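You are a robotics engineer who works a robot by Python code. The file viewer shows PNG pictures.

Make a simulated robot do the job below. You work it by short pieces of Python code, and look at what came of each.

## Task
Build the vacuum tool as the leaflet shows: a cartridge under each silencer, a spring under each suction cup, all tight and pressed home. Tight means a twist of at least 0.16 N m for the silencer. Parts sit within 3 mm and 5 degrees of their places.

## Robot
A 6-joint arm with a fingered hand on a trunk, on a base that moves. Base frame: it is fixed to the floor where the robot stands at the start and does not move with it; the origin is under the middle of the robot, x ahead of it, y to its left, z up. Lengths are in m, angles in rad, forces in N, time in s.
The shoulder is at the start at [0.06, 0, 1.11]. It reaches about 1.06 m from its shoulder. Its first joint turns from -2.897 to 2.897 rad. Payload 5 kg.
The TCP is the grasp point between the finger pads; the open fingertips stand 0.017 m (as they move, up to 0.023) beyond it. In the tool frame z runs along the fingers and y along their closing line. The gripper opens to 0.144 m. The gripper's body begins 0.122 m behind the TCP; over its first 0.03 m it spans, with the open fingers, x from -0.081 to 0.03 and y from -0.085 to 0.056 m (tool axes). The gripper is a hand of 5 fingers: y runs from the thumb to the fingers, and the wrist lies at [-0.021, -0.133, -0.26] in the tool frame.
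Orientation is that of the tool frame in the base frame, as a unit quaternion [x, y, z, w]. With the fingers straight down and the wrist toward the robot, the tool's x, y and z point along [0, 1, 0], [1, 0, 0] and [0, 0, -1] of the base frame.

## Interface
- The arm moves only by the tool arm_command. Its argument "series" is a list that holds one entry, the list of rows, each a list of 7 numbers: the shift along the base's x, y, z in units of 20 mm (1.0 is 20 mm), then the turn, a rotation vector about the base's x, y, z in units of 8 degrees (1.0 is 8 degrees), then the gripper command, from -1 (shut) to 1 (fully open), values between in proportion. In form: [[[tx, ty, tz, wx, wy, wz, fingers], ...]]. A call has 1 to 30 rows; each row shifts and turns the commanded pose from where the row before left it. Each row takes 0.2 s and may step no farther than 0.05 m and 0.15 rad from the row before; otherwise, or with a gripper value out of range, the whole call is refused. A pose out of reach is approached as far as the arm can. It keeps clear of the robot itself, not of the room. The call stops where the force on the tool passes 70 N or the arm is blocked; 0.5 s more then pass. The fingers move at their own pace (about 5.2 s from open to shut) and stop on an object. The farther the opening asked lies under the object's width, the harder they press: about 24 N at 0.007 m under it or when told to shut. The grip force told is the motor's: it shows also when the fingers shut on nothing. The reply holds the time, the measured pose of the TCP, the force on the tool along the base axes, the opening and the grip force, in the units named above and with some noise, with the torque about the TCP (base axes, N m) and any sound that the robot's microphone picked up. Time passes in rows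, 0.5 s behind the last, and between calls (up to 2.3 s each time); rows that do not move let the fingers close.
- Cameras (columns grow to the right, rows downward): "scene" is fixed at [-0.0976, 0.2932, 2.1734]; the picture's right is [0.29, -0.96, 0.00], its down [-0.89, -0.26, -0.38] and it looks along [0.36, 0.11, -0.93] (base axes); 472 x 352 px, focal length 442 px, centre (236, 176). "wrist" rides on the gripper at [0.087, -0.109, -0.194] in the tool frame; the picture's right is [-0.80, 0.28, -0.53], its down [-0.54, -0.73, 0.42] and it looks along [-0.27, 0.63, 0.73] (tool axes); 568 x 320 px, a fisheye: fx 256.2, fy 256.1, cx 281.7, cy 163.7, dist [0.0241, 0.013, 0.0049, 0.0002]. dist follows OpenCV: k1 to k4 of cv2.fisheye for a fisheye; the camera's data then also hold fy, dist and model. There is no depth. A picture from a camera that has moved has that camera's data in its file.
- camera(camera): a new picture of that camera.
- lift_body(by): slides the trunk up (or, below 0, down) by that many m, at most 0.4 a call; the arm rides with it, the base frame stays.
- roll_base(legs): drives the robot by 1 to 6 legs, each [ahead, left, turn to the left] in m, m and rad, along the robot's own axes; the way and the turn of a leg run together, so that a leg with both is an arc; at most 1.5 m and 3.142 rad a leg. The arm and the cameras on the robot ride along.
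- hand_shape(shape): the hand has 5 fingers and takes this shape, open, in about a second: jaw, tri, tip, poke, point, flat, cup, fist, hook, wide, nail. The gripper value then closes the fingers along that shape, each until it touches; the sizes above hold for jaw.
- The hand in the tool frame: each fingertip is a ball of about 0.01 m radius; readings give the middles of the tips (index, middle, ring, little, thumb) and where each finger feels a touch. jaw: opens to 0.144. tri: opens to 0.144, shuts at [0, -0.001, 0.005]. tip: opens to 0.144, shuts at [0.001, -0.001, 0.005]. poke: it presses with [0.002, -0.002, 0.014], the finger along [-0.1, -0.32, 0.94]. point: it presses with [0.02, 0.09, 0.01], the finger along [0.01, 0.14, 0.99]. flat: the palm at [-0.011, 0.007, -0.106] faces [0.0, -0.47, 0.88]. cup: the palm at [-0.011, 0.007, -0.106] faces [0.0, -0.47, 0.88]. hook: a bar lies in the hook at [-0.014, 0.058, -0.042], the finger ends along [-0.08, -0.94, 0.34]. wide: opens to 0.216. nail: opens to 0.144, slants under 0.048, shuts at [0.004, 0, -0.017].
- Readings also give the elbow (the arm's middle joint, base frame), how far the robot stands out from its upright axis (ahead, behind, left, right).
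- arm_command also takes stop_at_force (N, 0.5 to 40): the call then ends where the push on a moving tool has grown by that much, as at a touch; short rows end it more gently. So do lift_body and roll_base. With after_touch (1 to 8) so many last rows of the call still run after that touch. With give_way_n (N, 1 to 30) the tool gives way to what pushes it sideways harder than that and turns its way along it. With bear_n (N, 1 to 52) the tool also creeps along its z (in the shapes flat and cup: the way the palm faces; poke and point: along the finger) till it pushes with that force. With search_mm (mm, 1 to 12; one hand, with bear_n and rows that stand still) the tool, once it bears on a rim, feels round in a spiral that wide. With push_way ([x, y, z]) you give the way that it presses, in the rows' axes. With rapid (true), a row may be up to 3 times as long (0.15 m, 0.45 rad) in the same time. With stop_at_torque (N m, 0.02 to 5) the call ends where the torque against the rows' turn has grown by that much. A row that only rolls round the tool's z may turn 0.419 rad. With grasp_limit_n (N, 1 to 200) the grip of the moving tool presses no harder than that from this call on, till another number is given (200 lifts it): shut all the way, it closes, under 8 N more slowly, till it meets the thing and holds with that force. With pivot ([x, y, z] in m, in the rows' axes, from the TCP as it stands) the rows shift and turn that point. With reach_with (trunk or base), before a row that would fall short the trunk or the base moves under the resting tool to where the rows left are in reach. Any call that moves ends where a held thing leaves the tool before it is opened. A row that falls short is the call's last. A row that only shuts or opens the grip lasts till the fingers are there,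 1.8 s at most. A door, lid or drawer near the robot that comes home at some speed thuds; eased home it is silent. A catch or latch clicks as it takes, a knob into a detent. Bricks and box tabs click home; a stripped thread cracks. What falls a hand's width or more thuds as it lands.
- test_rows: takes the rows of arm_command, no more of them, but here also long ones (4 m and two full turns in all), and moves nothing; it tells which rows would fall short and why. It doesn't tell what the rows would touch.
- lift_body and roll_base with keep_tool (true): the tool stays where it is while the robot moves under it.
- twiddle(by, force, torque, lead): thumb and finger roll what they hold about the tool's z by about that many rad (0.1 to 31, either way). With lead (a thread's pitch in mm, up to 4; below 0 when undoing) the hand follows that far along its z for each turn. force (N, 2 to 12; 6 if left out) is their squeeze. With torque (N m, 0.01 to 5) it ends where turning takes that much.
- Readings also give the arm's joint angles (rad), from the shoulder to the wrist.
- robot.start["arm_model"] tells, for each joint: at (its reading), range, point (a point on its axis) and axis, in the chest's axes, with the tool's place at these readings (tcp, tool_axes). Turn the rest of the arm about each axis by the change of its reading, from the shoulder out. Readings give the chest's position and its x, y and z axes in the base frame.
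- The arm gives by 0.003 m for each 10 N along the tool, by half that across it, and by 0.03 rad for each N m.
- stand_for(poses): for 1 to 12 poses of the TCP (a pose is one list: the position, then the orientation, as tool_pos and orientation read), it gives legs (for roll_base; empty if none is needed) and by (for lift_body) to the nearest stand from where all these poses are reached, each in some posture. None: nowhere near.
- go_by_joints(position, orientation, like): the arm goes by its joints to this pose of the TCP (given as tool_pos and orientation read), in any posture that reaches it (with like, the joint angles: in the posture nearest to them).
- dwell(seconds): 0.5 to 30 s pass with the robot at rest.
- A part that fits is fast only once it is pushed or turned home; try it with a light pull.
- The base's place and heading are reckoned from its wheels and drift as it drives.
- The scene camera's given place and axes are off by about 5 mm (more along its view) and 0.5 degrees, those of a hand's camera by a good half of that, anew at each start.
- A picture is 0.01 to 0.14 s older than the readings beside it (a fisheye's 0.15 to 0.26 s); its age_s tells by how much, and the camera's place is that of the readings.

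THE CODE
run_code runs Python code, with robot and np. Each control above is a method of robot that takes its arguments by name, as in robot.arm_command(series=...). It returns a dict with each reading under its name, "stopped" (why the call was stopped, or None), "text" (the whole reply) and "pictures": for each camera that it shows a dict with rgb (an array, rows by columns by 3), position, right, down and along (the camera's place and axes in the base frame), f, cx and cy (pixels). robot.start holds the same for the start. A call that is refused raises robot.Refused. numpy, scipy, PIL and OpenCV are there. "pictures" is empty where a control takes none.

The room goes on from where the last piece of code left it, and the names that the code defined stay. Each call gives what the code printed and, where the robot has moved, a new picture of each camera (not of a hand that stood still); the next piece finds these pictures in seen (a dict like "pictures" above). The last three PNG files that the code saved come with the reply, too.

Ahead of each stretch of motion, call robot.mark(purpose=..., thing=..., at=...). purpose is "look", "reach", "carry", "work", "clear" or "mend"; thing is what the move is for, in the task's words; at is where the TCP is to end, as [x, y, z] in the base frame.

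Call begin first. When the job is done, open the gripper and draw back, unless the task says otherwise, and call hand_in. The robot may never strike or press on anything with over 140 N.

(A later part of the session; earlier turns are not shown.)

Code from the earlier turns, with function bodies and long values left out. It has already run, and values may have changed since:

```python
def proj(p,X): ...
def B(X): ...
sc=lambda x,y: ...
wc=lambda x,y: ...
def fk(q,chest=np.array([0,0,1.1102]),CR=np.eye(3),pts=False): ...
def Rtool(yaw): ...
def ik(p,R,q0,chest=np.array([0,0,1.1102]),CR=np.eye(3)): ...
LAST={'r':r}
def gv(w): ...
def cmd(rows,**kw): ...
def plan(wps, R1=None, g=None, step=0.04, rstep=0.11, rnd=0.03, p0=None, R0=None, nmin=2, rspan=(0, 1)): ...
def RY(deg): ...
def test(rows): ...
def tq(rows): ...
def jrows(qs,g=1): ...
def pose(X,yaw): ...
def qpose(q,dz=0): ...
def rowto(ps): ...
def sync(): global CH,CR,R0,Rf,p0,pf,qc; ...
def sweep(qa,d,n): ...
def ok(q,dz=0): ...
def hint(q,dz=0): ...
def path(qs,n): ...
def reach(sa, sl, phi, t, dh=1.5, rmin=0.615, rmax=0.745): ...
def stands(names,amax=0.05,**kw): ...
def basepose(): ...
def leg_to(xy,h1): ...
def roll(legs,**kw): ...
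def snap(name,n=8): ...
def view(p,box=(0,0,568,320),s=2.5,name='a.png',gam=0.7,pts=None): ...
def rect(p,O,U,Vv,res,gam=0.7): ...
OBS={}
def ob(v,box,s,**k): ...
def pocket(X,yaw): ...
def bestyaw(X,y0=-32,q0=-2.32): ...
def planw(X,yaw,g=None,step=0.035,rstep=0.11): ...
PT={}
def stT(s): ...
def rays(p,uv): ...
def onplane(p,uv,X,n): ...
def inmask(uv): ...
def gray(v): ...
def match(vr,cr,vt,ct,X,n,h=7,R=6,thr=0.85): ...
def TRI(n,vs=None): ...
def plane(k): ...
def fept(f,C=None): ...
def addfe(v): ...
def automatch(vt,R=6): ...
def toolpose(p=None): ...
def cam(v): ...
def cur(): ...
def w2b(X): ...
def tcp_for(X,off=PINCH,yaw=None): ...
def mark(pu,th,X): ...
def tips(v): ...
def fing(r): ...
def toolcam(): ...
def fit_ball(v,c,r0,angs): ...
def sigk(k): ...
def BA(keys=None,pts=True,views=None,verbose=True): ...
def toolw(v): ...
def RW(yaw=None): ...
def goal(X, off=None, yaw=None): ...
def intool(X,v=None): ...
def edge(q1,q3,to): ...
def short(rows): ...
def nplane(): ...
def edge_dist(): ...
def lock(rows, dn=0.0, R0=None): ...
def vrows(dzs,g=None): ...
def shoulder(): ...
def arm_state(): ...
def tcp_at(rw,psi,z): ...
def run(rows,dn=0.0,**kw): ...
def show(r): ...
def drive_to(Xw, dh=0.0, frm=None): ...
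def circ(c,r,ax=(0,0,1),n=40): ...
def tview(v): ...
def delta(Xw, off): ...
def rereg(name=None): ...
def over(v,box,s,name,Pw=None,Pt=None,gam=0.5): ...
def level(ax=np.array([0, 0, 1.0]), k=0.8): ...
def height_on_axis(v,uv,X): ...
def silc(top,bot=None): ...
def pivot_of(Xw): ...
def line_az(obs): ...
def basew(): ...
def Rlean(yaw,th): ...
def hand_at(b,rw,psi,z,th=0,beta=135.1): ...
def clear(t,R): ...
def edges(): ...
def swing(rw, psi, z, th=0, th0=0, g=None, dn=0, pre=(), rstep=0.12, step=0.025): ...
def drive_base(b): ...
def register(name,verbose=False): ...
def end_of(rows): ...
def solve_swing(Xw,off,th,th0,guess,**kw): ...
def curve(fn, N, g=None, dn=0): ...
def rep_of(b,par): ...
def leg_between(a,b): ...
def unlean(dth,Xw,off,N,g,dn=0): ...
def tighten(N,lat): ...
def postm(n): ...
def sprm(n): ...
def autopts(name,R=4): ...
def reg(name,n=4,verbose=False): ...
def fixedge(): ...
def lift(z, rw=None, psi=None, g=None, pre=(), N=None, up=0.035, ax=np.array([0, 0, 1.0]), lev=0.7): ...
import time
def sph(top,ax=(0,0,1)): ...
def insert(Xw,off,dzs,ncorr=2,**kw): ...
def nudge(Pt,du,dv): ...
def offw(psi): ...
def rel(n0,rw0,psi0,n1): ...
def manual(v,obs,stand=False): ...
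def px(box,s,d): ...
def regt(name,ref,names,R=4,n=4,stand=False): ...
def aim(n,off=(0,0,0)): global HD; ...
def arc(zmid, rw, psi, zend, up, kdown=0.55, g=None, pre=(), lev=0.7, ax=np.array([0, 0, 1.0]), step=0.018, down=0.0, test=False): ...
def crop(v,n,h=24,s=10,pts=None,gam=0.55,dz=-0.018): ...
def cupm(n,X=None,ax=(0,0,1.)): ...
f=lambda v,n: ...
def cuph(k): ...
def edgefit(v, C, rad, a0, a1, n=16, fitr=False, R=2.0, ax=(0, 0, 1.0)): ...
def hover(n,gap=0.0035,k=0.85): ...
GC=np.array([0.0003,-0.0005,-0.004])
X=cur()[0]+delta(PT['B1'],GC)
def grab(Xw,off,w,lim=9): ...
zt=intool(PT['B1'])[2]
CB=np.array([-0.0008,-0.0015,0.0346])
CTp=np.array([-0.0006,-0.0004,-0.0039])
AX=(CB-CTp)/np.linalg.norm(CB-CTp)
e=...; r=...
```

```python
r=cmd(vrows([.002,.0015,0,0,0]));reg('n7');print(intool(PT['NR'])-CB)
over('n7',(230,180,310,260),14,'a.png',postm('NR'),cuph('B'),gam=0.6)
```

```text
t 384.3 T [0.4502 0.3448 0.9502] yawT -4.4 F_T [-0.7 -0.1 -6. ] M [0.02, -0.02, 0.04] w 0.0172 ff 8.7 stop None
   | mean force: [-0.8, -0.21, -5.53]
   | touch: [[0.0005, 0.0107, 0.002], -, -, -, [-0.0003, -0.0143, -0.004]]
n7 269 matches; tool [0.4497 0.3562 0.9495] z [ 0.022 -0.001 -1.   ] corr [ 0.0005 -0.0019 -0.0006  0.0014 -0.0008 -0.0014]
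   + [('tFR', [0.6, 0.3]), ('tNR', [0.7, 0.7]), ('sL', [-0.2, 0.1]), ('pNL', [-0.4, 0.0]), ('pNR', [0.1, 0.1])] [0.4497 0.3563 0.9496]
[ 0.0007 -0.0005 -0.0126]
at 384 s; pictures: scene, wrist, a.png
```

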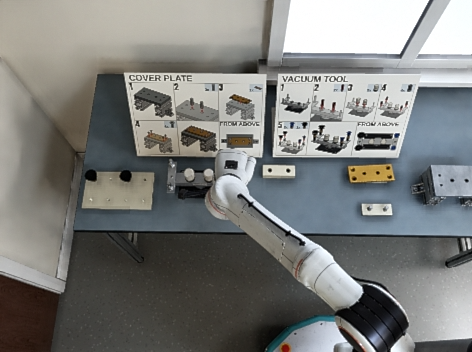

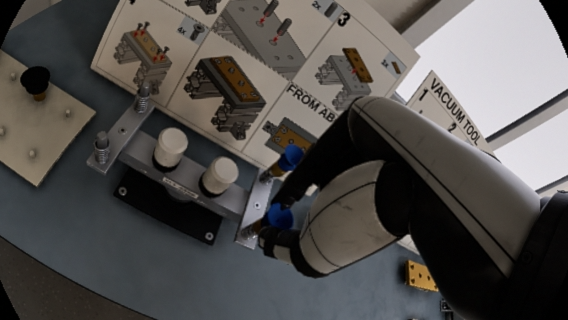

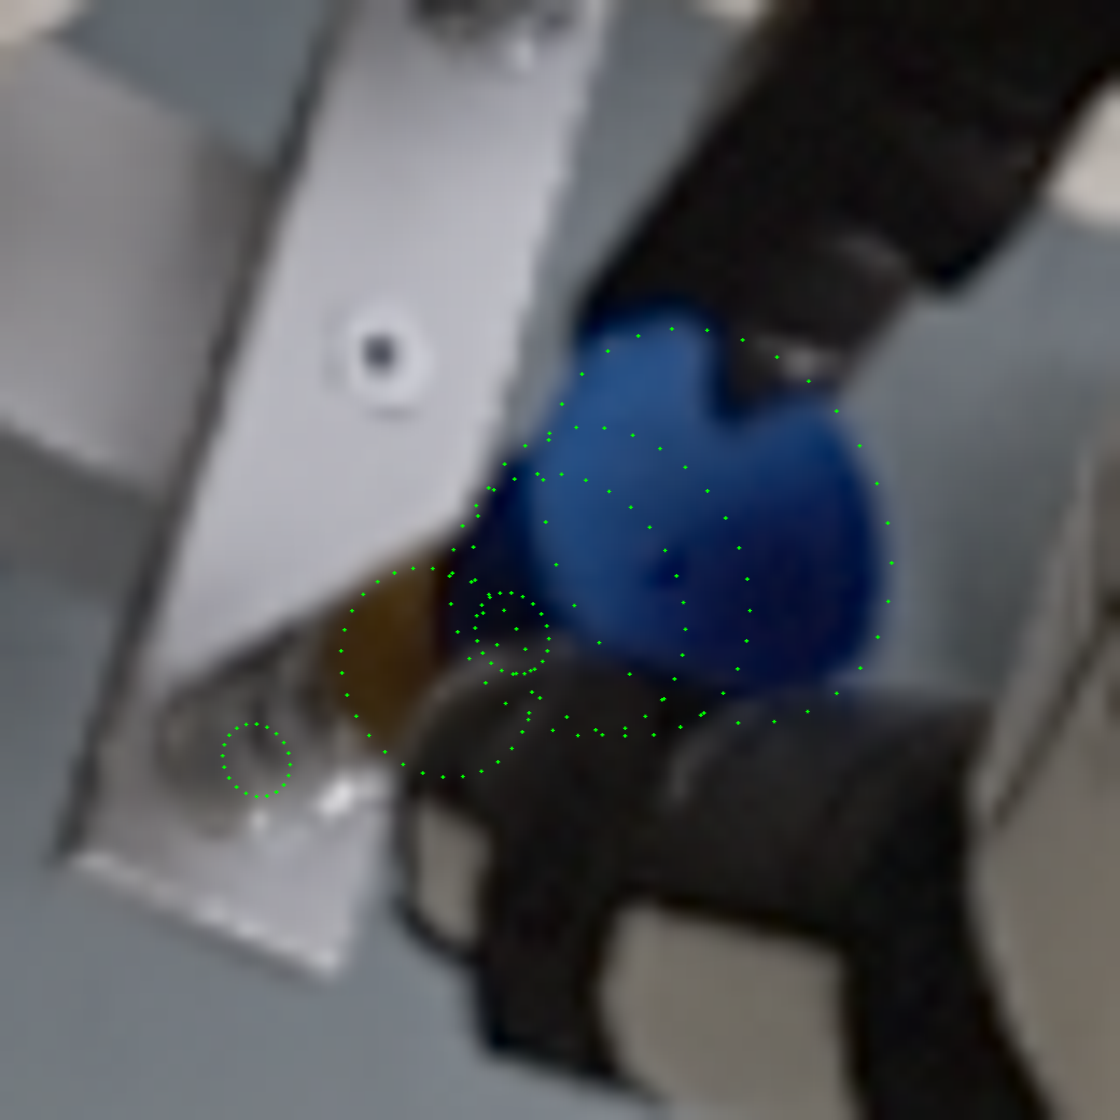

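```python
mark('clear','suction cup',tcp_at(0.745,5,0.985))
r=cmd(vrows([0],gv(0.045)),grasp_limit_n=20);fing(r)
r=lift(0.987,0.745,5,up=0.03,lev=0.95)
mark('reach','suction cup',w2b(PT['K2']+[0,0,-0.004]))
r=drive_to(PT['K2']+[0.003,-0.004,0]);fing(r);regt('o1','k1',['K1','K2','tNL','tNR','k4'],R=6,stand=True);print(intool(PT['K2']))
over('o1',(150,130,310,320),6,'b.png',cupm('K2')+cupm('K1')+[[PT[k]] for k in ['tNL','tNR','tFR','k3','k4']],None,gam=0.6)
print(aim('K2'),aim('FL'))
```

```text
t 386.9 T [0.4503 0.3449 0.9499] yawT -4.4 F_T [-0.  -0.5  0.8] M [0.02, 0.01, -0.01] w 0.0454 ff 0.1 stop None
   | mean force: [-0.15, -0.38, -0.66]
   idx [0.0003, 0.0334, 0.0062] thumb [-0.0002, -0.0338, 0.0032] mid [-0.012, -0.007, -0.0687] ring [-0.0345, -0.0082, -0.0802]
edges [0.0008 0.0011]
Traceback (most recent call last):
  File "code161", line 3, in <module>
    r=lift(0.987,0.745,5,up=0.03,lev=0.95)
  File "code99", line 30, in lift
    if isinstance(s,tuple): raise RuntimeError(str(s))
                            ^^^^^^^^^^^^^^^^^^^^^^^^^^
RuntimeError: ('11', "the arm would meet the robot's body", '0.007', '0.052')
at 387 s; pictures: scene, wrist
```

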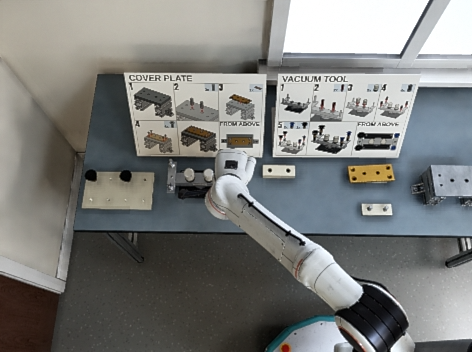

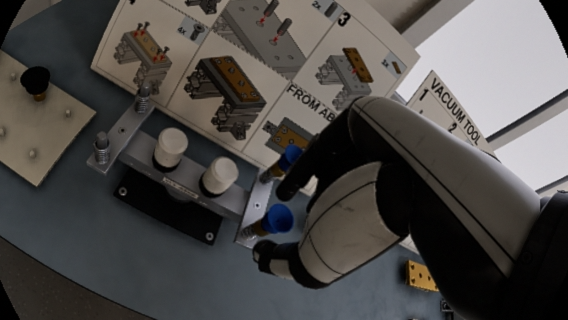

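```python
def edges2(prefix=(),lat=0.006,dz=0.04):
    o=[];n=nplane()
    for sg in (-1,1):
        d=sg*n*lat+[0,0,dz];s=short(list(prefix)+[list(d/.02)+[0,0,0,0]])
        o.append((lat*(1-float(s[2])/np.linalg.norm(d)) if int(s[0])==len(prefix)+1 else np.nan) if isinstance(s,tuple) else lat)
    return np.array(o)
t0=time.time()
for lat,dz in [(0.012,0.04),(0.006,0.04),(0.004,0.04),(0.006,-0.06),(0.004,-0.08),(0.02,0.0)]: print(lat,dz,edges2(lat=lat,dz=dz)*1000)
print(time.time()-t0,LAST['r']['joint angles'])
```

```text
0.012 0.04 [0.7934 1.0808]
0.006 0.04 [1.1048 1.4014]
0.004 0.04 [1.4129 1.6119]
0.006 -0.06 [1.7213 1.9203]
0.004 -0.08 [1.8027 1.7528]
0.02 0.0 [1. 1.]
6.0012736320495605 [-2.365, 0.904, 0.0, 1.14, -0.965, 0.88, 1.07]
at 387 s; pictures: scene, wrist
```

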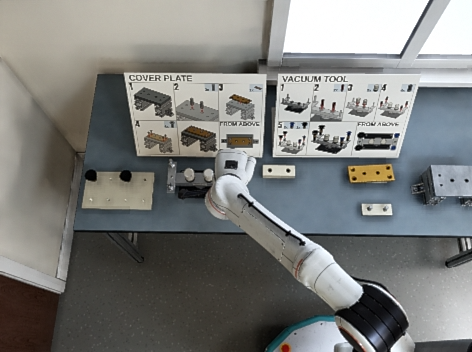

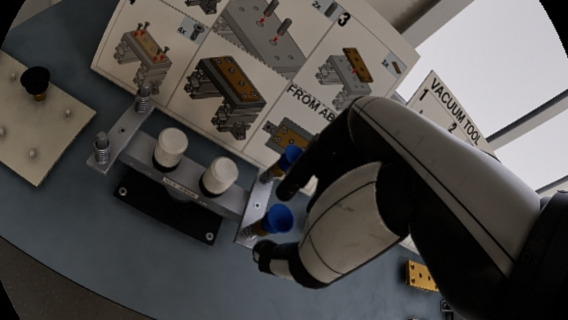

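```python
def fixedge():
    E=edges2(lat=0.005,dz=-0.06 if cur()[0][2]>0.92 else 0.06);print('edges',(E*1000).round(1));d=(E[1]-E[0])/2;return 0.0 if abs(d)<0.0005 else d*0.7
mark('clear','suction cup',tcp_at(0.70,-48,0.985))
r=lift(0.985,0.70,-48,up=0.03,lev=0.95,g=gv(0.052))
reg('n8');view(cam('n8'),(200,150,340,280),9,'a.png',0.6)
mark('reach','suction cup',w2b(PT['K2']+[0,0,-0.004]))
r=drive_to(PT['K2']+[0.001,-0.004,0]);fing(r);regt('o1','n1',['K1','tNL','k3','k4','tFR'],R=6,stand=True);print(intool(PT['K2']))
over('o1',(170,170,290,290),9,'b.png',cupm('K2')+cupm('K1'),None,gam=0.6);print(fixedge())
```

```text
edges [1.8 1.8]
t 388.4 T [0.452  0.3524 0.9891] yawT -4.4 F_T [ 0.8 -0.  -0.3] M [-0.03, -0.02, -0.05] w 0.0505 ff 0.2 stop None
   idx [0.0007, 0.0359, 0.0057] thumb [-0.0003, -0.0368, 0.0035] q [-2.367, 0.887, 0.0, 1.068, -0.913, 0.965, 0.951]
n8 279 matches; tool [0.4522 0.3641 0.988 ] z [ 0.007  0.002 -1.   ] corr [ 0.0005 -0.0018  0.0001 -0.0011  0.0002 -0.0019]
   + [('tFR', [0.4, 0.1]), ('tNR', [0.7, 0.5]), ('sL', [0.1, -0.1]), ('pNL', [-0.3, -0.1]), ('pNR', [0.0, 0.0])] [0.4521 0.3641 0.9881]
t 390.8 T [0.494  0.6662 0.9885] yawT -4.3 F_T [-0.5  0.8 -0.5] M [-0.02, 0.01, 0.02] w 0.0505 ff 0.1 stop None
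base T [-0.1436  0.2297] -91.79 q [-2.367, 0.887, 0.0, 1.068, -0.915, 0.965, 0.951]
   idx [0.0007, 0.0359, 0.0057] thumb [-0.0003, -0.0368, 0.0035] mid [-0.0115, -0.0045, -0.0676] ring [-0.0354, -0.0094, -0.0787]
stand 19 [-0.0033  0.0139  0.0083] 2
o1 1 matches; tool [0.4896 0.6796 0.9879] z [ 0.007  0.004 -1.   ] corr [-0. -0. -0.  0.  0. -0.]
   + [('tNL', [-0.6, 0.7])] [0.4904 0.6793 0.9876]
{'K1': [0.7, 0.4], 'tNL': [-0.3, -0.2]} [0.4917 0.6794 0.9875] [ 0.0069  0.0048 -1.    ] [-0.     -0.     -0.0004  0.0008  0.0003 -0.    ]
[ 0.0068 -0.001   0.1242]
edges [2.  1.6]
0.0
at 391 s; pictures: scene, wrist, a.png, b.png
```

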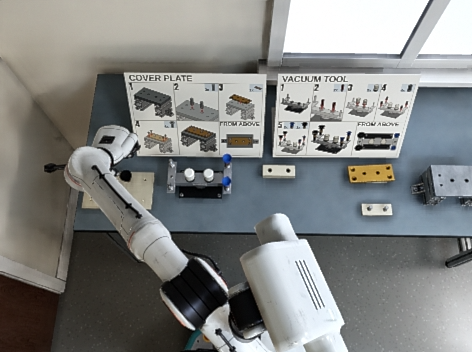

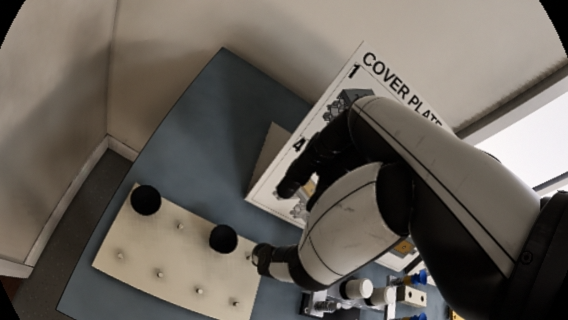

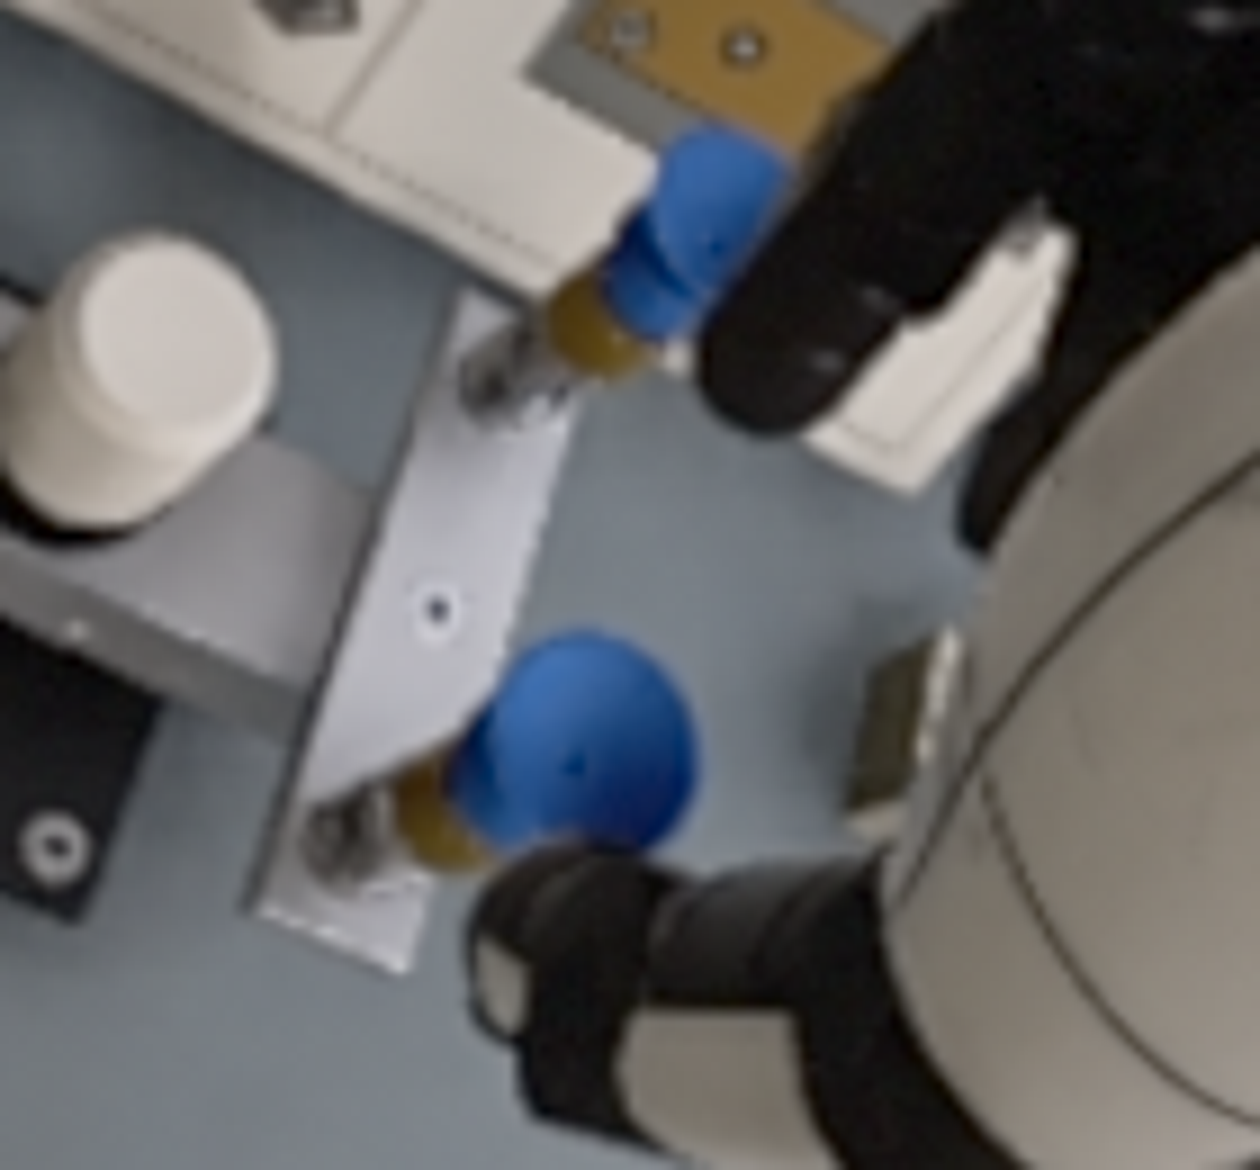

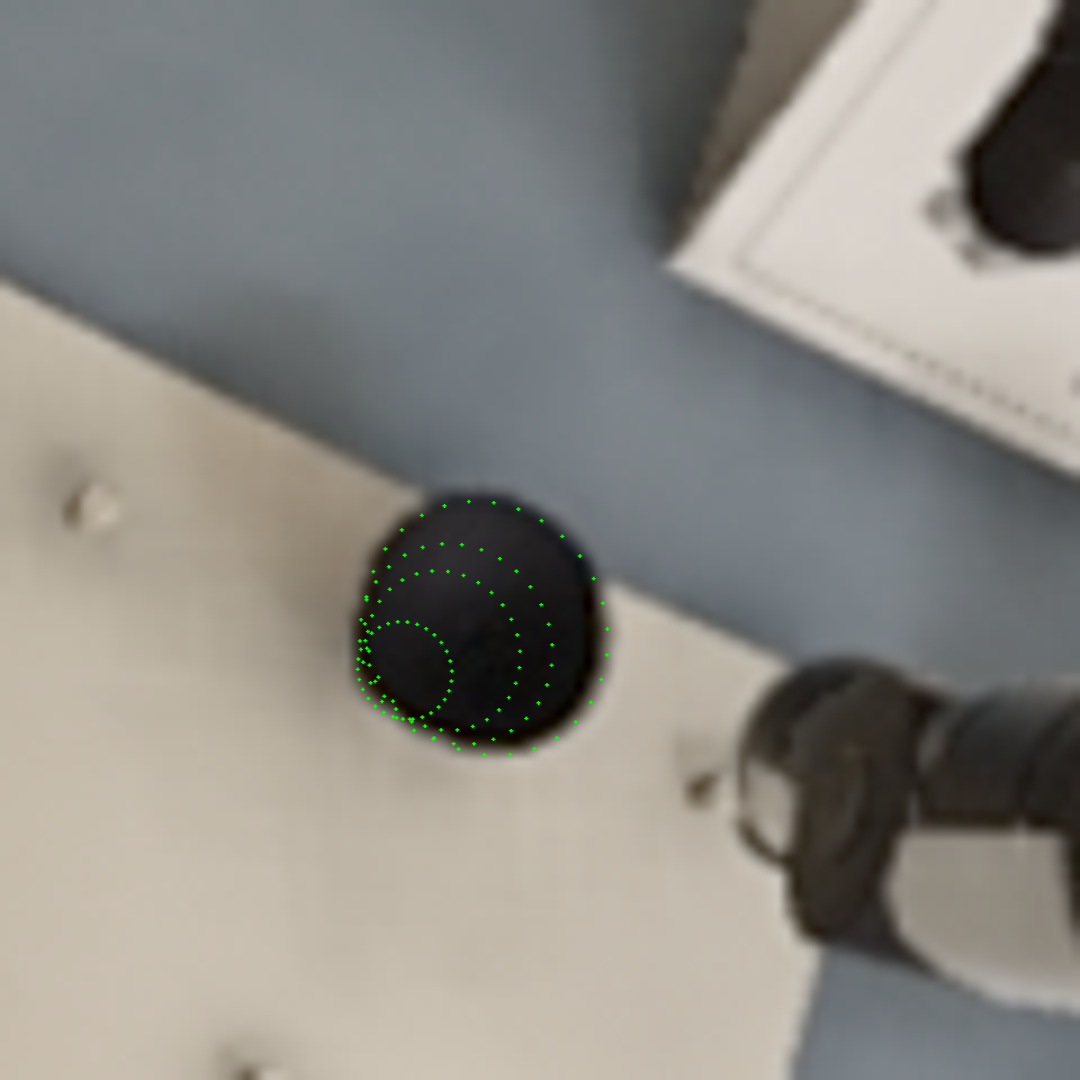

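```python
u=proj(cam('o1'),PT['K2']);manual('o1',dict(K2=u+[-0.3,-0.7]),True)
X=cur()[0]+delta(PT['K2'],np.array([0.0005,-0.0003,-0.003]))
r=run(plan([X],level(k=0.7),None,step=0.02),fixedge())
reg('o2');print(intool(PT['K2']));zt=intool(PT['K2'])[2]
print(edgefit('o2',[0,0,zt+0.0385],0.0089,90,215,fitr=True),edgefit('o2',[0,0,zt+0.0385],0.0089,90,215),edgefit('o2',[0,0,zt],0.019,300,440,fitr=True))
over('o2',(230,180,310,260),14,'b.png',cupm('K2'),None,gam=0.5)
```

```text
{'K2': [-0.2, -0.6]} [0.4917 0.6793 0.9876] [ 0.0063  0.0041 -1.    ] [-0.     -0.     -0.0003  0.0001  0.0009 -0.    ]
edges [2.  1.6]
t 393.0 T [0.4954 0.673  0.8619] yawT -1.9 F_T [-0.2  0.3  0.3] M [-0.06, -0.01, 0.03] w 0.0506 ff 0.0 stop None
   idx [0.0007, 0.0359, 0.0057] thumb [-0.0003, -0.0368, 0.0035] q [-2.365, 1.068, 0.0, 1.066, -0.967, 0.773, 1.131]
o2 42 matches; tool [0.4906 0.6879 0.8594] z [-0.002  0.003 -1.   ] corr [-0.0012  0.0015 -0.0006 -0.0017  0.0019  0.001 ]
   + [('tNL', [-0.0, -0.4])] [0.4904 0.6878 0.8594]
[-0.001   0.0016 -0.004 ]
(array([-0.0009,  0.0014,  0.0345]), np.float64(0.008677975386829417), np.float64(0.12), 16) (array([-0.0011,  0.0016,  0.0345]), 0.0089, np.float64(0.13), 16) (array([-0.0011,  0.0013, -0.004 ]), np.float64(0.019650632576709206), np.float64(0.19), 16)
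at 393 s; pictures: scene, wrist, b.png
```

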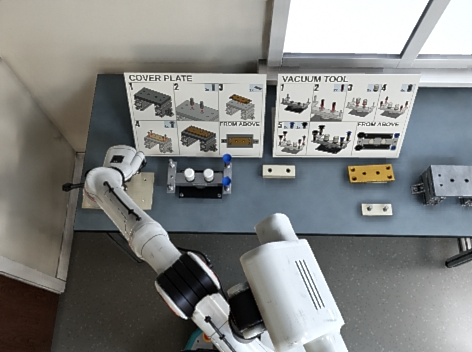

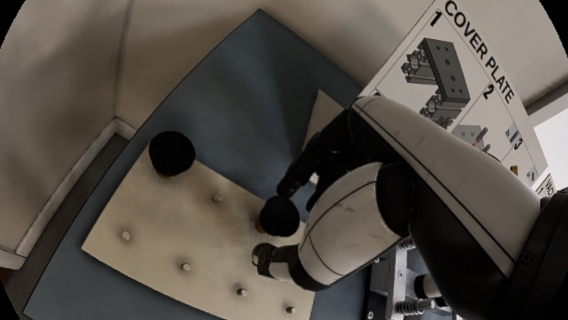

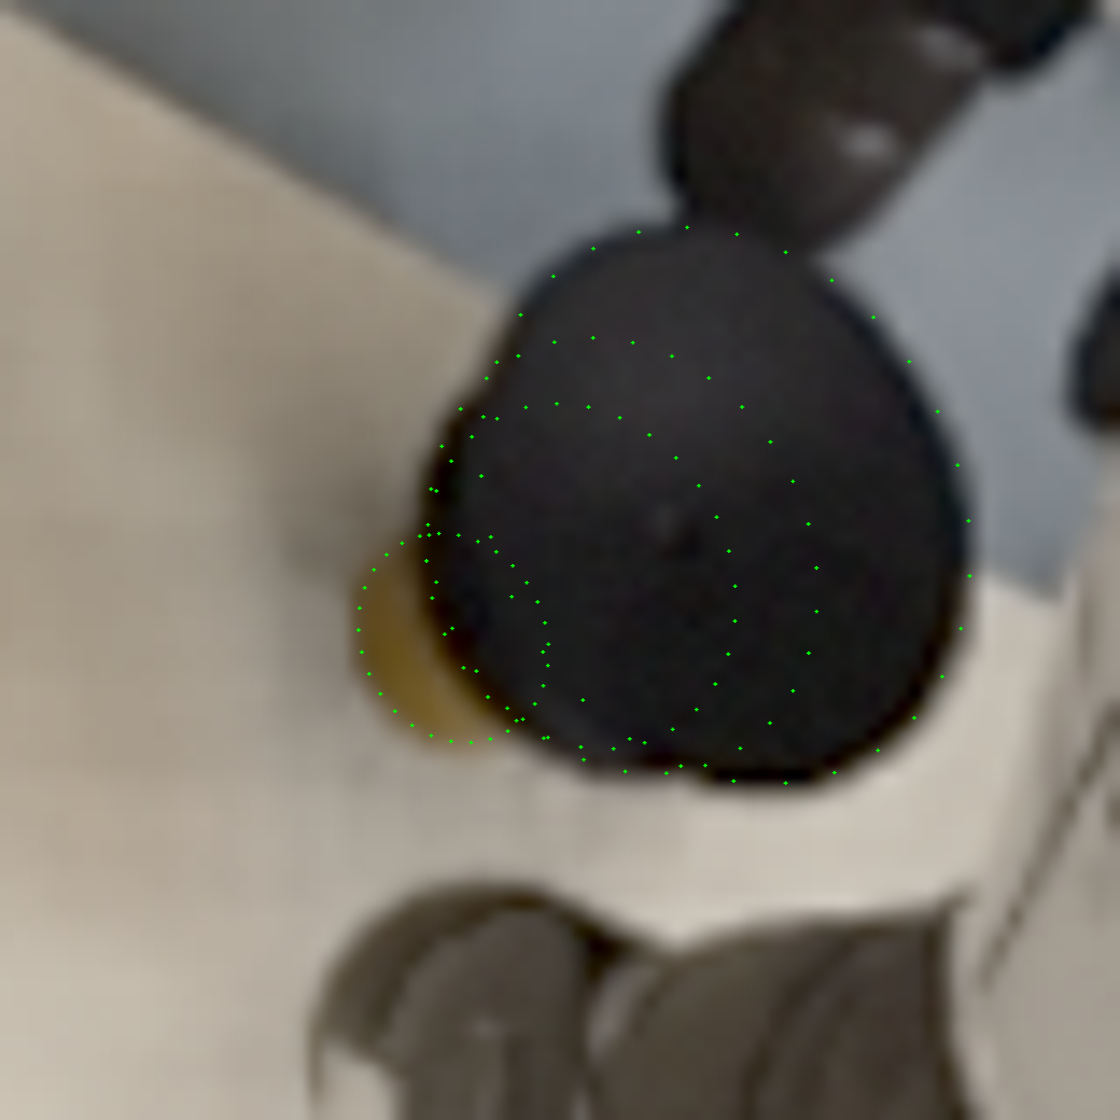

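```python
r=grab(PT['K2'],np.array([0.0003,-0.0003,-0.004]),0.023)
reg('o3');zt=intool(PT['K2'])[2];print(intool(PT['K2']))
print(edgefit('o3',[0,0,zt+0.0385],0.0087,125,215),edgefit('o3',[0,0,zt],0.0196,325,400))
over('o3',(230,180,310,260),14,'a.png',cupm('K2'),None,gam=0.5)
```

```text
t 394.6 T [0.4962 0.673  0.8627] yawT -2.9 F_T [-0.4  0.2  0. ] M [0.01, -0.01, 0.02] w 0.0274 ff 8.6 stop None
   | mean force: [-0.24, 0.02, -0.17]
   | touch: [[0.0007, 0.0179, -0.0024], -, -, -, [0.0005, -0.0201, -0.0048]]
   idx [0.0007, 0.0221, 0.0064] thumb [0.0004, -0.0257, 0.0035] q [-2.365, 1.077, 0.0, 1.052, -0.969, 0.792, 1.134]
   idx [0.0007, 0.0221, 0.0064] thumb [0.0004, -0.0257, 0.0035] mid [-0.0116, -0.0045, -0.0782] ring [-0.0349, -0.0089, -0.0887]
o3 42 matches; tool [0.4925 0.687  0.8597] z [-0.003  0.003 -1.   ] corr [-0.0001  0.0004 -0.0012  0.0004  0.0021  0.0011]
   + [('tNL', [-0.5, -0.4])] [0.4925 0.6868 0.8596]
[-0.0001 -0.0005 -0.0037]
(array([ 0.0003, -0.001 ,  0.0348]), 0.0087, np.float64(0.34), 16) (array([-0.0006, -0.001 , -0.0037]), 0.0196, np.float64(0.18), 16)
at 395 s; pictures: scene, wrist, a.png
```

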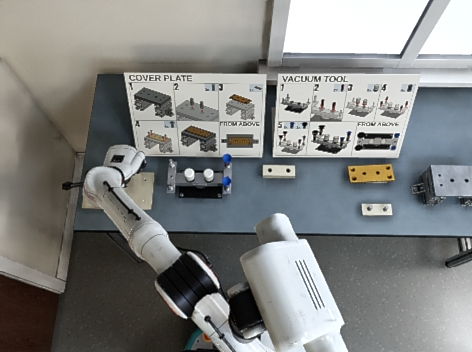

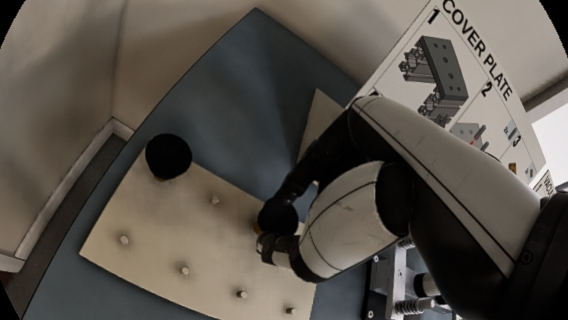

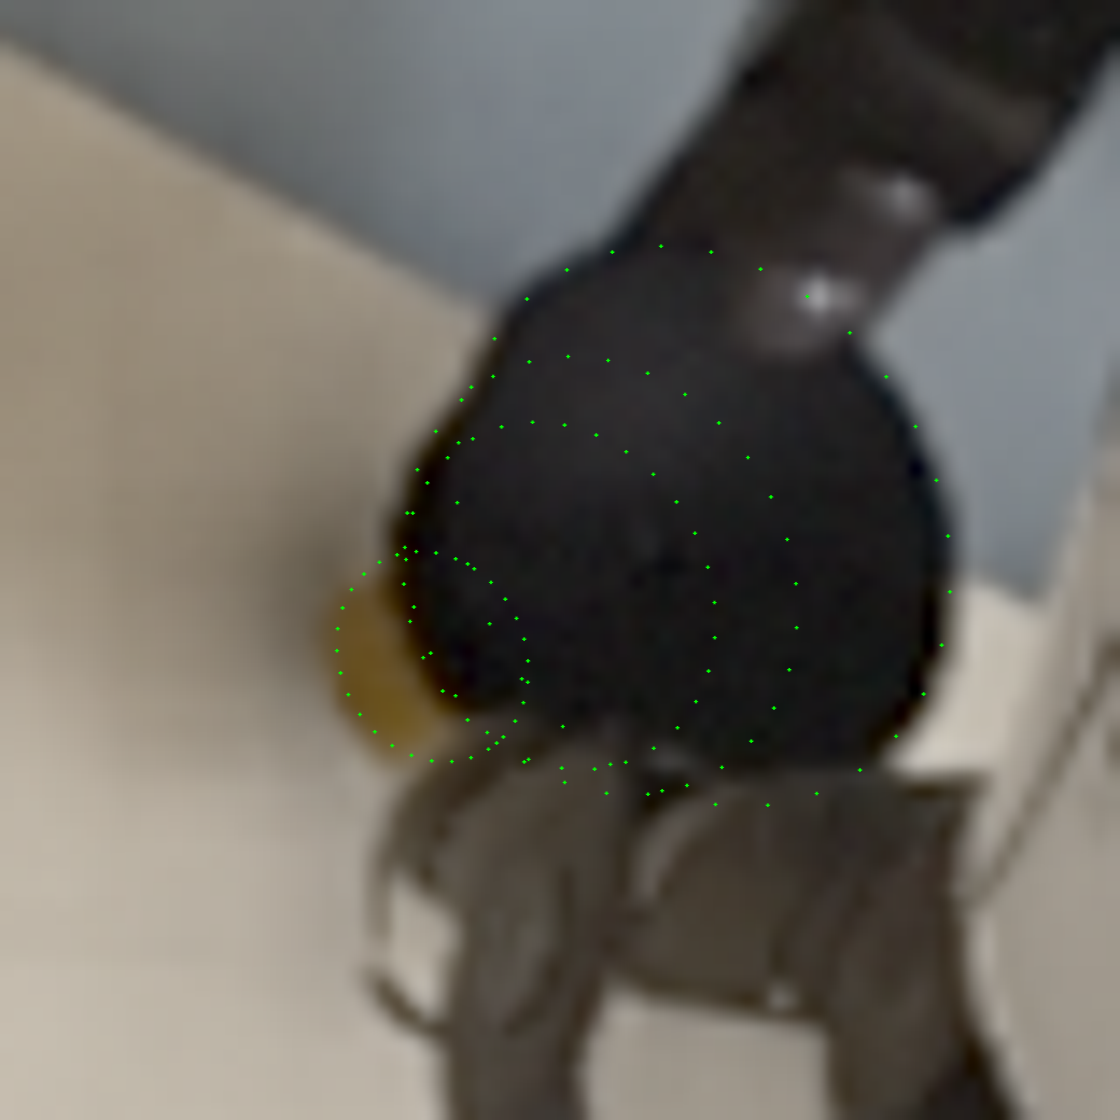

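```python
mark('carry','suction cup',w2b(PT['FL']+[0,0,0.021]))
r=lift(0.982,0.70,-48,pre=[0.003,0.005],up=0.05)
r=drive_to(PT['FL']+[-0.001,0.001,0]);reg('o4',8);print(intool(PT['FL']))
CB=edgefit('o4',[0,-0.001,zt+0.0385],0.0087,125,215);CTp=edgefit('o4',[0,-0.001,zt],0.0196,325,400);print(CB,CTp);CB=CB[0];CTp=CTp[0]
over('o4',(230,180,310,260),14,'b.png',postm('FL'),cuph('K'),gam=0.5)
```

```text
edges [1.7 1.4]
t 397.2 T [0.4939 0.6664 0.9815] yawT -4.5 F_T [-0.6 -0.2 -0.2] M [-0.03, 0.02, -0.01] w 0.0285 ff 8.5 stop None
   | touch: [[-0.0001, 0.0176, -0.0016], -, -, -, [-0.0004, -0.0193, -0.0047]]
   idx [0.0, 0.0208, 0.0042] thumb [-0.0003, -0.0245, 0.004] q [-2.367, 0.895, 0.0, 1.068, -0.92, 0.963, 0.96]
t 399.1 T [0.5251 0.5221 0.9812] yawT -4.5 F_T [ 0.4 -0.1 -0.6] M [-0.01, 0.0, 0.01] w 0.0285 ff 9.2 stop None
   | touch: [[0.0004, 0.018, -0.002], -, -, -, [0.0007, -0.0199, -0.0049]]
base T [-0.1104  0.0859] -91.79 q [-2.367, 0.895, 0.0, 1.068, -0.915, 0.963, 0.958]
stand 20 [-0.0011  0.0139  0.0026] 116
o4 118 matches; tool [0.5222 0.5357 0.9813] z [ 0.001 -0.003 -1.   ] corr [ 0.      0.      0.0009 -0.0013  0.0007 -0.    ]
   + [('tFR', [0.1, -0.1]), ('sL', [-0.4, 0.1])] [0.5222 0.5356 0.9813]
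[-0.0013 -0.0004  0.0538]
(array([-0.0005, -0.0014,  0.0348]), 0.0087, np.float64(0.39), 16) (array([-0.0008, -0.0007, -0.0037]), 0.0196, np.float64(0.62), 16)
at 399 s; pictures: scene, wrist, b.png
```

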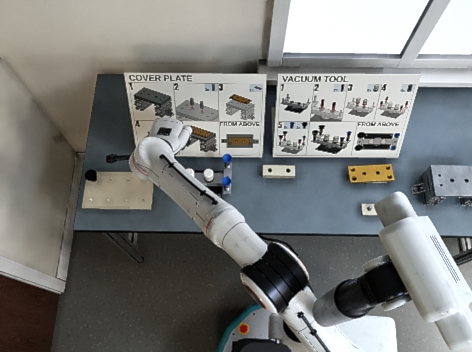

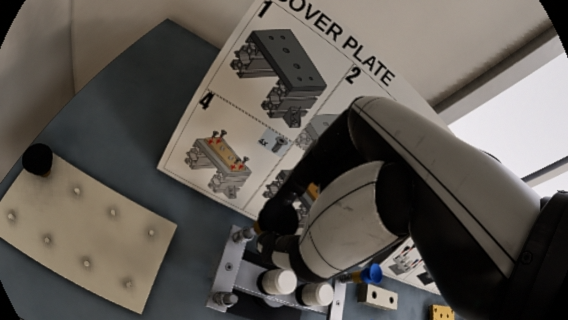

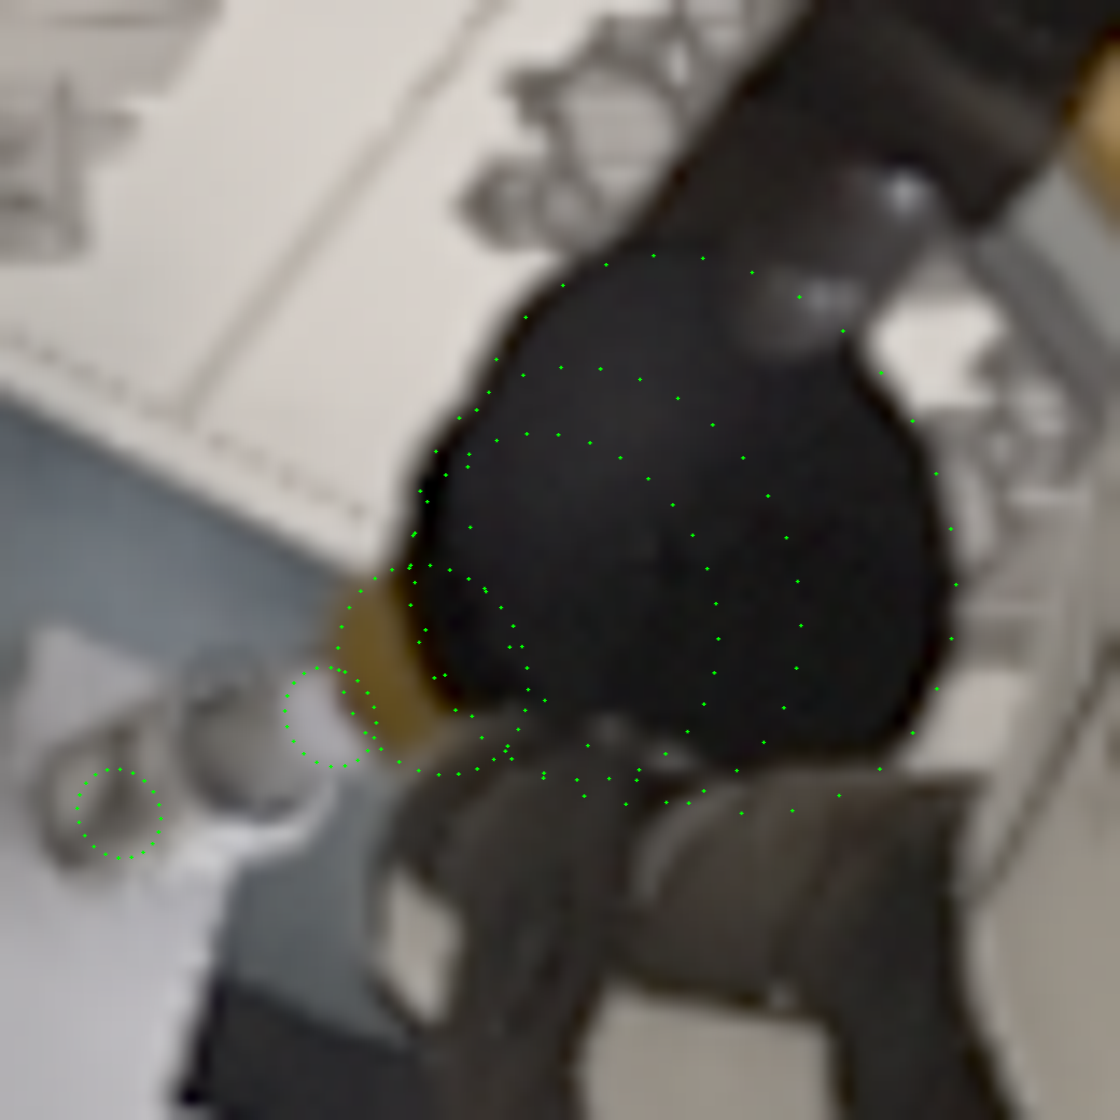

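```python
CB=np.array([-0.0001,-0.0011,0.0348]);CTp=np.array([-0.0003,-0.0008,-0.0037]);AX=(CB-CTp)/np.linalg.norm(CB-CTp)
r=hover('FL',k=0.6);reg('o5');e=intool(PT['FL'])-CB;print(e,toolw('o5')[1]@AX)
over('o5',(230,180,310,260),14,'a.png',postm('FL'),cuph('K'),gam=0.5)
if np.hypot(*e[:2])<0.0015:
    mark('work','suction cup',cur()[0]+[0,0,-0.017])
    r=insert(PT['FL'],CB,[.001,.001]+[.0015]*13,stop_at_force=5)
    reg('o6');e=intool(PT['FL'])-CB;print(e)
    over('o6',(230,180,310,260),14,'b.png',postm('FL'),cuph('K'),gam=0.5)
```

```text
edges [1.8 1.6]
t 400.2 T [0.5249 0.5192 0.9666] yawT -4.5 F_T [-0.9 -0.5 -1.2] M [-0.05, 0.01, -0.02] w 0.0285 ff 9.0 stop None
   | touch: [[0.0014, 0.0181, -0.0017], -, -, -, [0.0009, -0.0195, -0.0049]]
   idx [0.0, 0.0208, 0.0042] thumb [-0.0003, -0.0245, 0.004] q [-2.365, 0.913, 0.0, 1.077, -0.922, 0.937, 0.984]
o5 116 matches; tool [0.5231 0.5352 0.9657] z [ 0.002 -0.003 -1.   ] corr [-0.0011  0.0003 -0.0001 -0.0019 -0.0016  0.0013]
   + [('tFR', [0.1, -0.2])] [0.5231 0.5352 0.9658]
[-0.0009 -0.0002  0.0035] [-0.0058  0.0032 -1.    ]
t 403.8 T [0.5251 0.5208 0.9492] yawT -5.0 F_T [0.6 0.3 1.8] M [0.04, -0.15, -0.01] w 0.0284 ff 9.2 stop stopped in row 15: the force on the tool changed by as much as was asked; the commanded pose now lies on the row's line, as far along as the tool got
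   | touch: [[0.0015, 0.0165, 0.0041], -, -, -, [-0.0003, -0.019, -0.0039]]
   | heard: snap
   | stopped in row 15: the force on the tool changed by as much as was asked; the commanded pose now lies on the row's line, as far along as the tool got
   idx [0.0, 0.0208, 0.0042] thumb [-0.0003, -0.0245, 0.004] q [-2.368, 0.932, 0.0, 1.091, -0.953, 0.913, 1.044]
o6 123 matches; tool [0.5231 0.5341 0.9479] z [ 0.011 -0.004 -1.   ] corr [-0.      0.0008 -0.0004 -0.001   0.0034  0.0025]
   + [('tFR', [-0.1, -0.1])] [0.5231 0.5341 0.9479]
[ 0.0002 -0.0004 -0.0144]
at 404 s; pictures: scene, wrist, a.png, b.png
```

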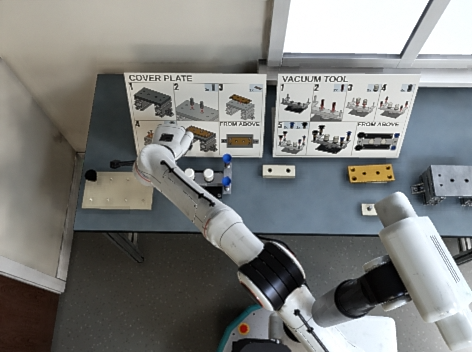

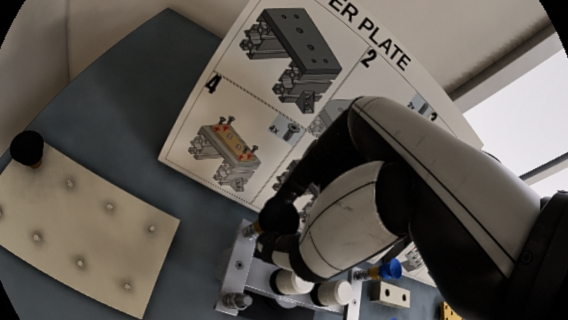

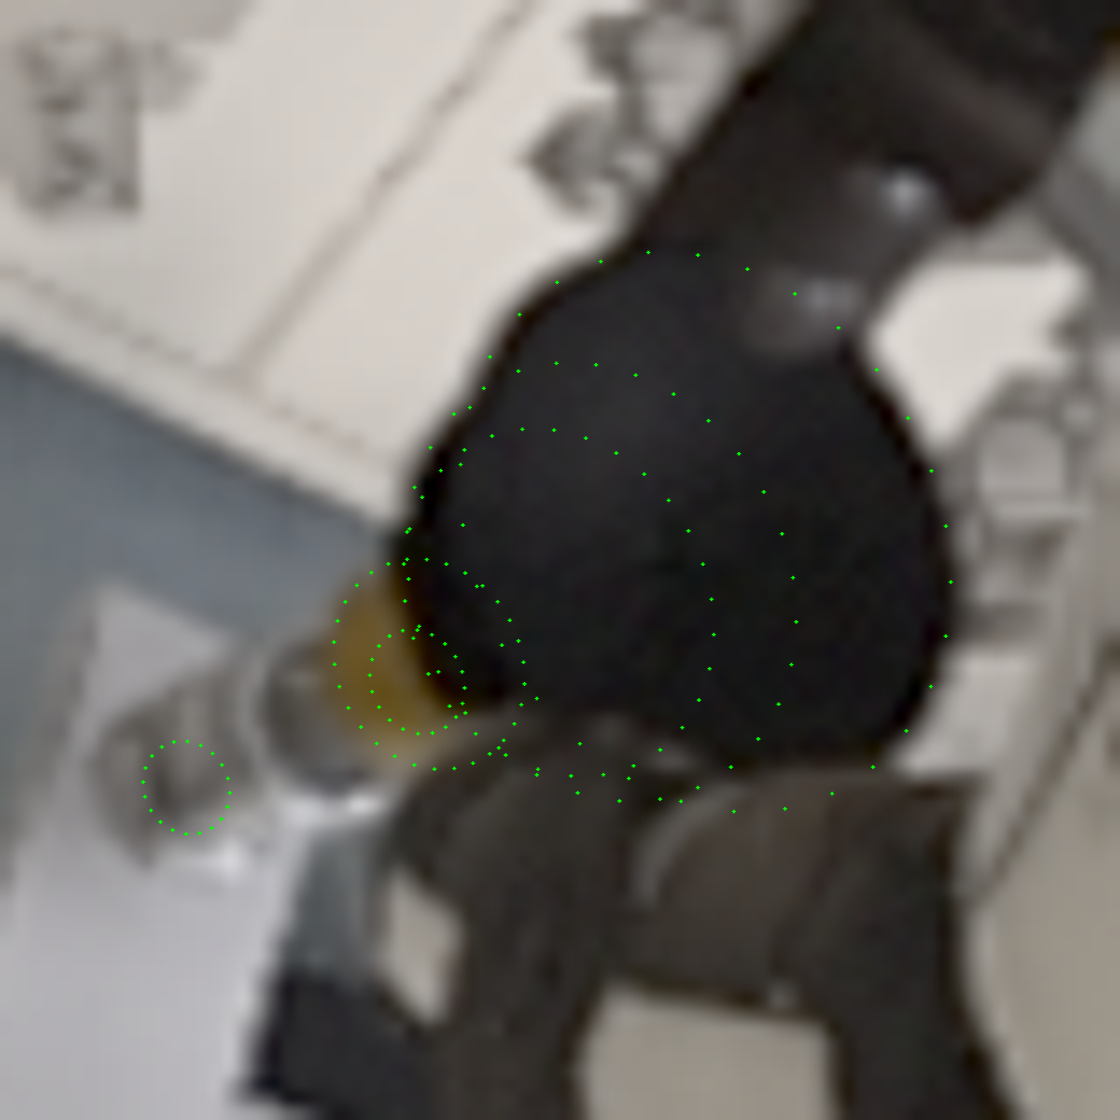

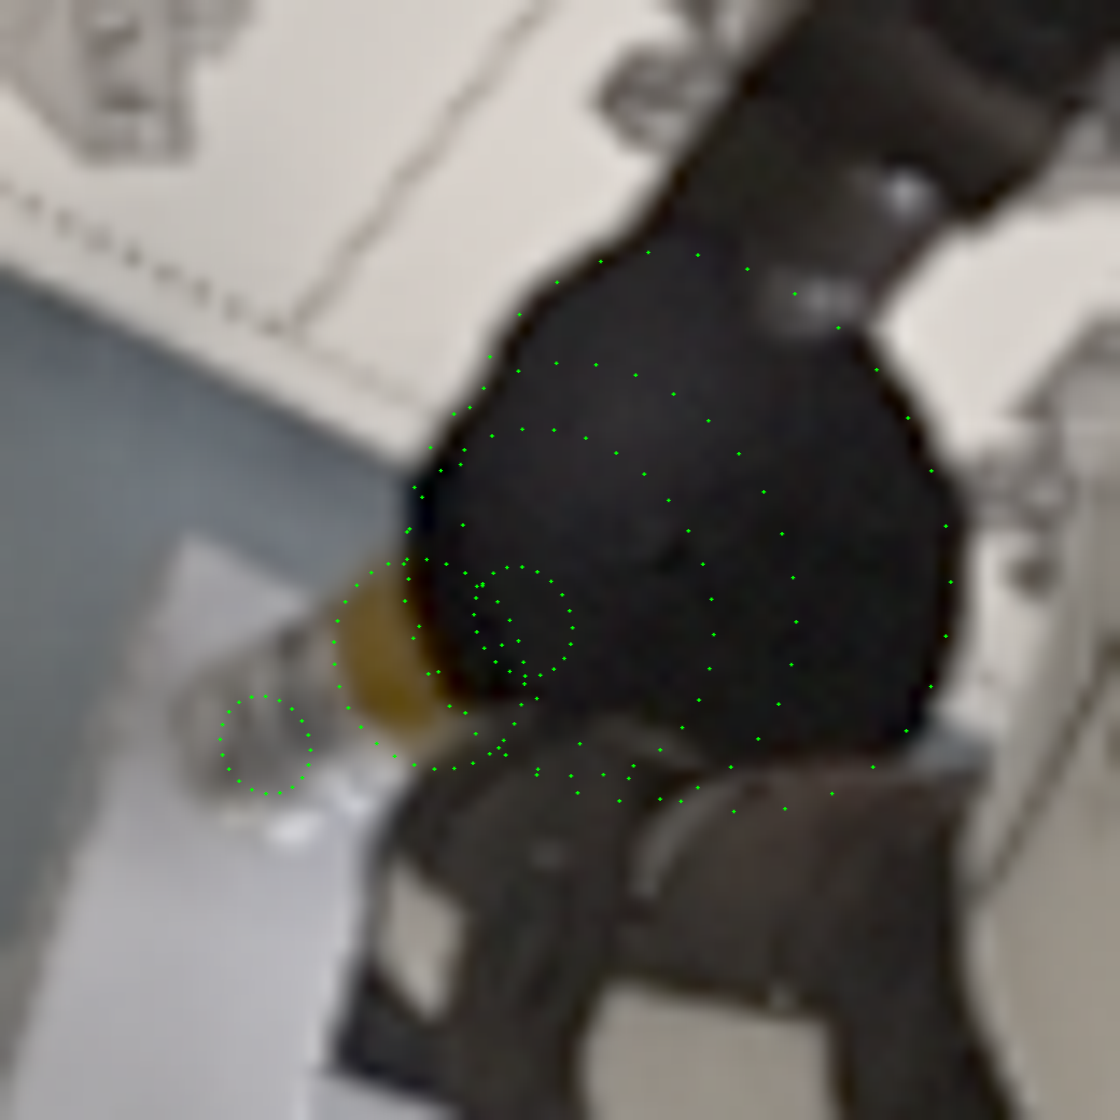

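```python
r=cmd(vrows([.002,.0015,0,0,0]));reg('o7');e=intool(PT['FL'])-CB;print(e,[k for k in r if 'force' in k])
if r['mean force'][2]<-2 and e[2]<-0.012:
    mark('clear','suction cup',tcp_at(0.70,-48,0.985))
    r=cmd(vrows([0],gv(0.052)),grasp_limit_n=20);fing(r)
    r=lift(0.983,0.70,-48,up=0.03,lev=0.5)
    reg('o8');view(cam('o8'),(190,180,330,320),8,'a.png',0.6)
    mark('reach','suction cup',w2b(PT['K1']+[0,0,-0.004]))
    r=drive_to(PT['K1']+[0.001,-0.002,0]);fing(r);regt('q1','n1',['K1','tNL','k3','k4','tFR'],R=6,stand=True);print(intool(PT['K1']))
    over('q1',(170,170,290,290),9,'b.png',cupm('K1'),None,gam=0.6);print(fixedge())
```

```text
t 404.8 T [0.5236 0.5192 0.95  ] yawT -4.8 F_T [ 2.   2.7 -3.8] M [0.03, -0.09, 0.01] w 0.0284 ff 9.0 stop None
   | mean force: [1.25, 3.2, -4.12]
   | touch: [[0.0012, 0.0169, 0.0017], -, -, -, [0.0012, -0.019, -0.0055]]
o7 118 matches; tool [0.5228 0.5336 0.9484] z [ 0.01  -0.004 -1.   ] corr [ 0.     -0.0001 -0.0014 -0.001   0.0009  0.0018]
   + [('tFR', [-0.1, -0.1])] [0.5228 0.5335 0.9484]
[ 0.0007 -0.0002 -0.0139] ['wrist_force', 'mean force', 'finger_force']
t 406.9 T [0.5236 0.5192 0.9497] yawT -4.8 F_T [-0.2 -0.4  0.4] M [0.01, 0.0, 0.02] w 0.0531 ff 0.1 stop None
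   | mean force: [0.06, 0.19, 0.07]
   idx [-0.0005, 0.0364, 0.006] thumb [0.0, -0.0376, 0.0041] mid [-0.0134, -0.0045, -0.0672] ring [-0.0351, -0.0097, -0.0797]
edges [1.8 1.9]
t 408.2 T [0.5262 0.525  0.9866] yawT -4.4 F_T [ 0.  -0.2  0.4] M [-0.01, -0.02, 0.0] w 0.0531 ff 0.1 stop None
   idx [-0.0005, 0.0364, 0.006] thumb [0.0, -0.0376, 0.0041] q [-2.367, 0.908, 0.0, 1.038, -0.911, 0.986, 0.934]
o8 110 matches; tool [0.5242 0.539  0.985 ] z [-0.001 -0.005 -1.   ] corr [-0.0005  0.0008  0.0006 -0.0012 -0.0012  0.0029]
   + [('tFR', [0.1, -0.0])] [0.5242 0.539  0.985 ]
t 410.4 T [0.4951 0.7841 0.9851] yawT -4.4 F_T [0.1 0.4 0.3] M [-0.03, 0.02, 0.0] w 0.0531 ff 0.0 stop None
base T [-0.1437  0.3483] -91.68 q [-2.367, 0.908, 0.0, 1.037, -0.909, 0.984, 0.934]
   idx [-0.0005, 0.0364, 0.006] thumb [0.0, -0.0376, 0.0041] mid [-0.0129, -0.0051, -0.0669] ring [-0.0352, -0.0101, -0.0781]
stand 21 [-0.0011  0.0139  0.0026] 0
q1 0 matches; tool [0.4931 0.7965 0.9854] z [ 0.    -0.005 -1.   ] corr [0. 0. 0. 0. 0. 0.]
   + [('tNL', [1.3, -2.2])] [0.4907 0.7968 0.9849]
{'K1': [0.1, -0.2], 'tNL': [-0.1, 0.2]} [0.4904 0.7958 0.9849] [ 0.    -0.005 -1.   ] [-0.     -0.     -0.0005  0.0003  0.     -0.0001]
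[ 0.0042 -0.      0.1215]
edges [2.2 1.3]
0.0
at 410 s; pictures: scene, wrist, a.png, b.png
```

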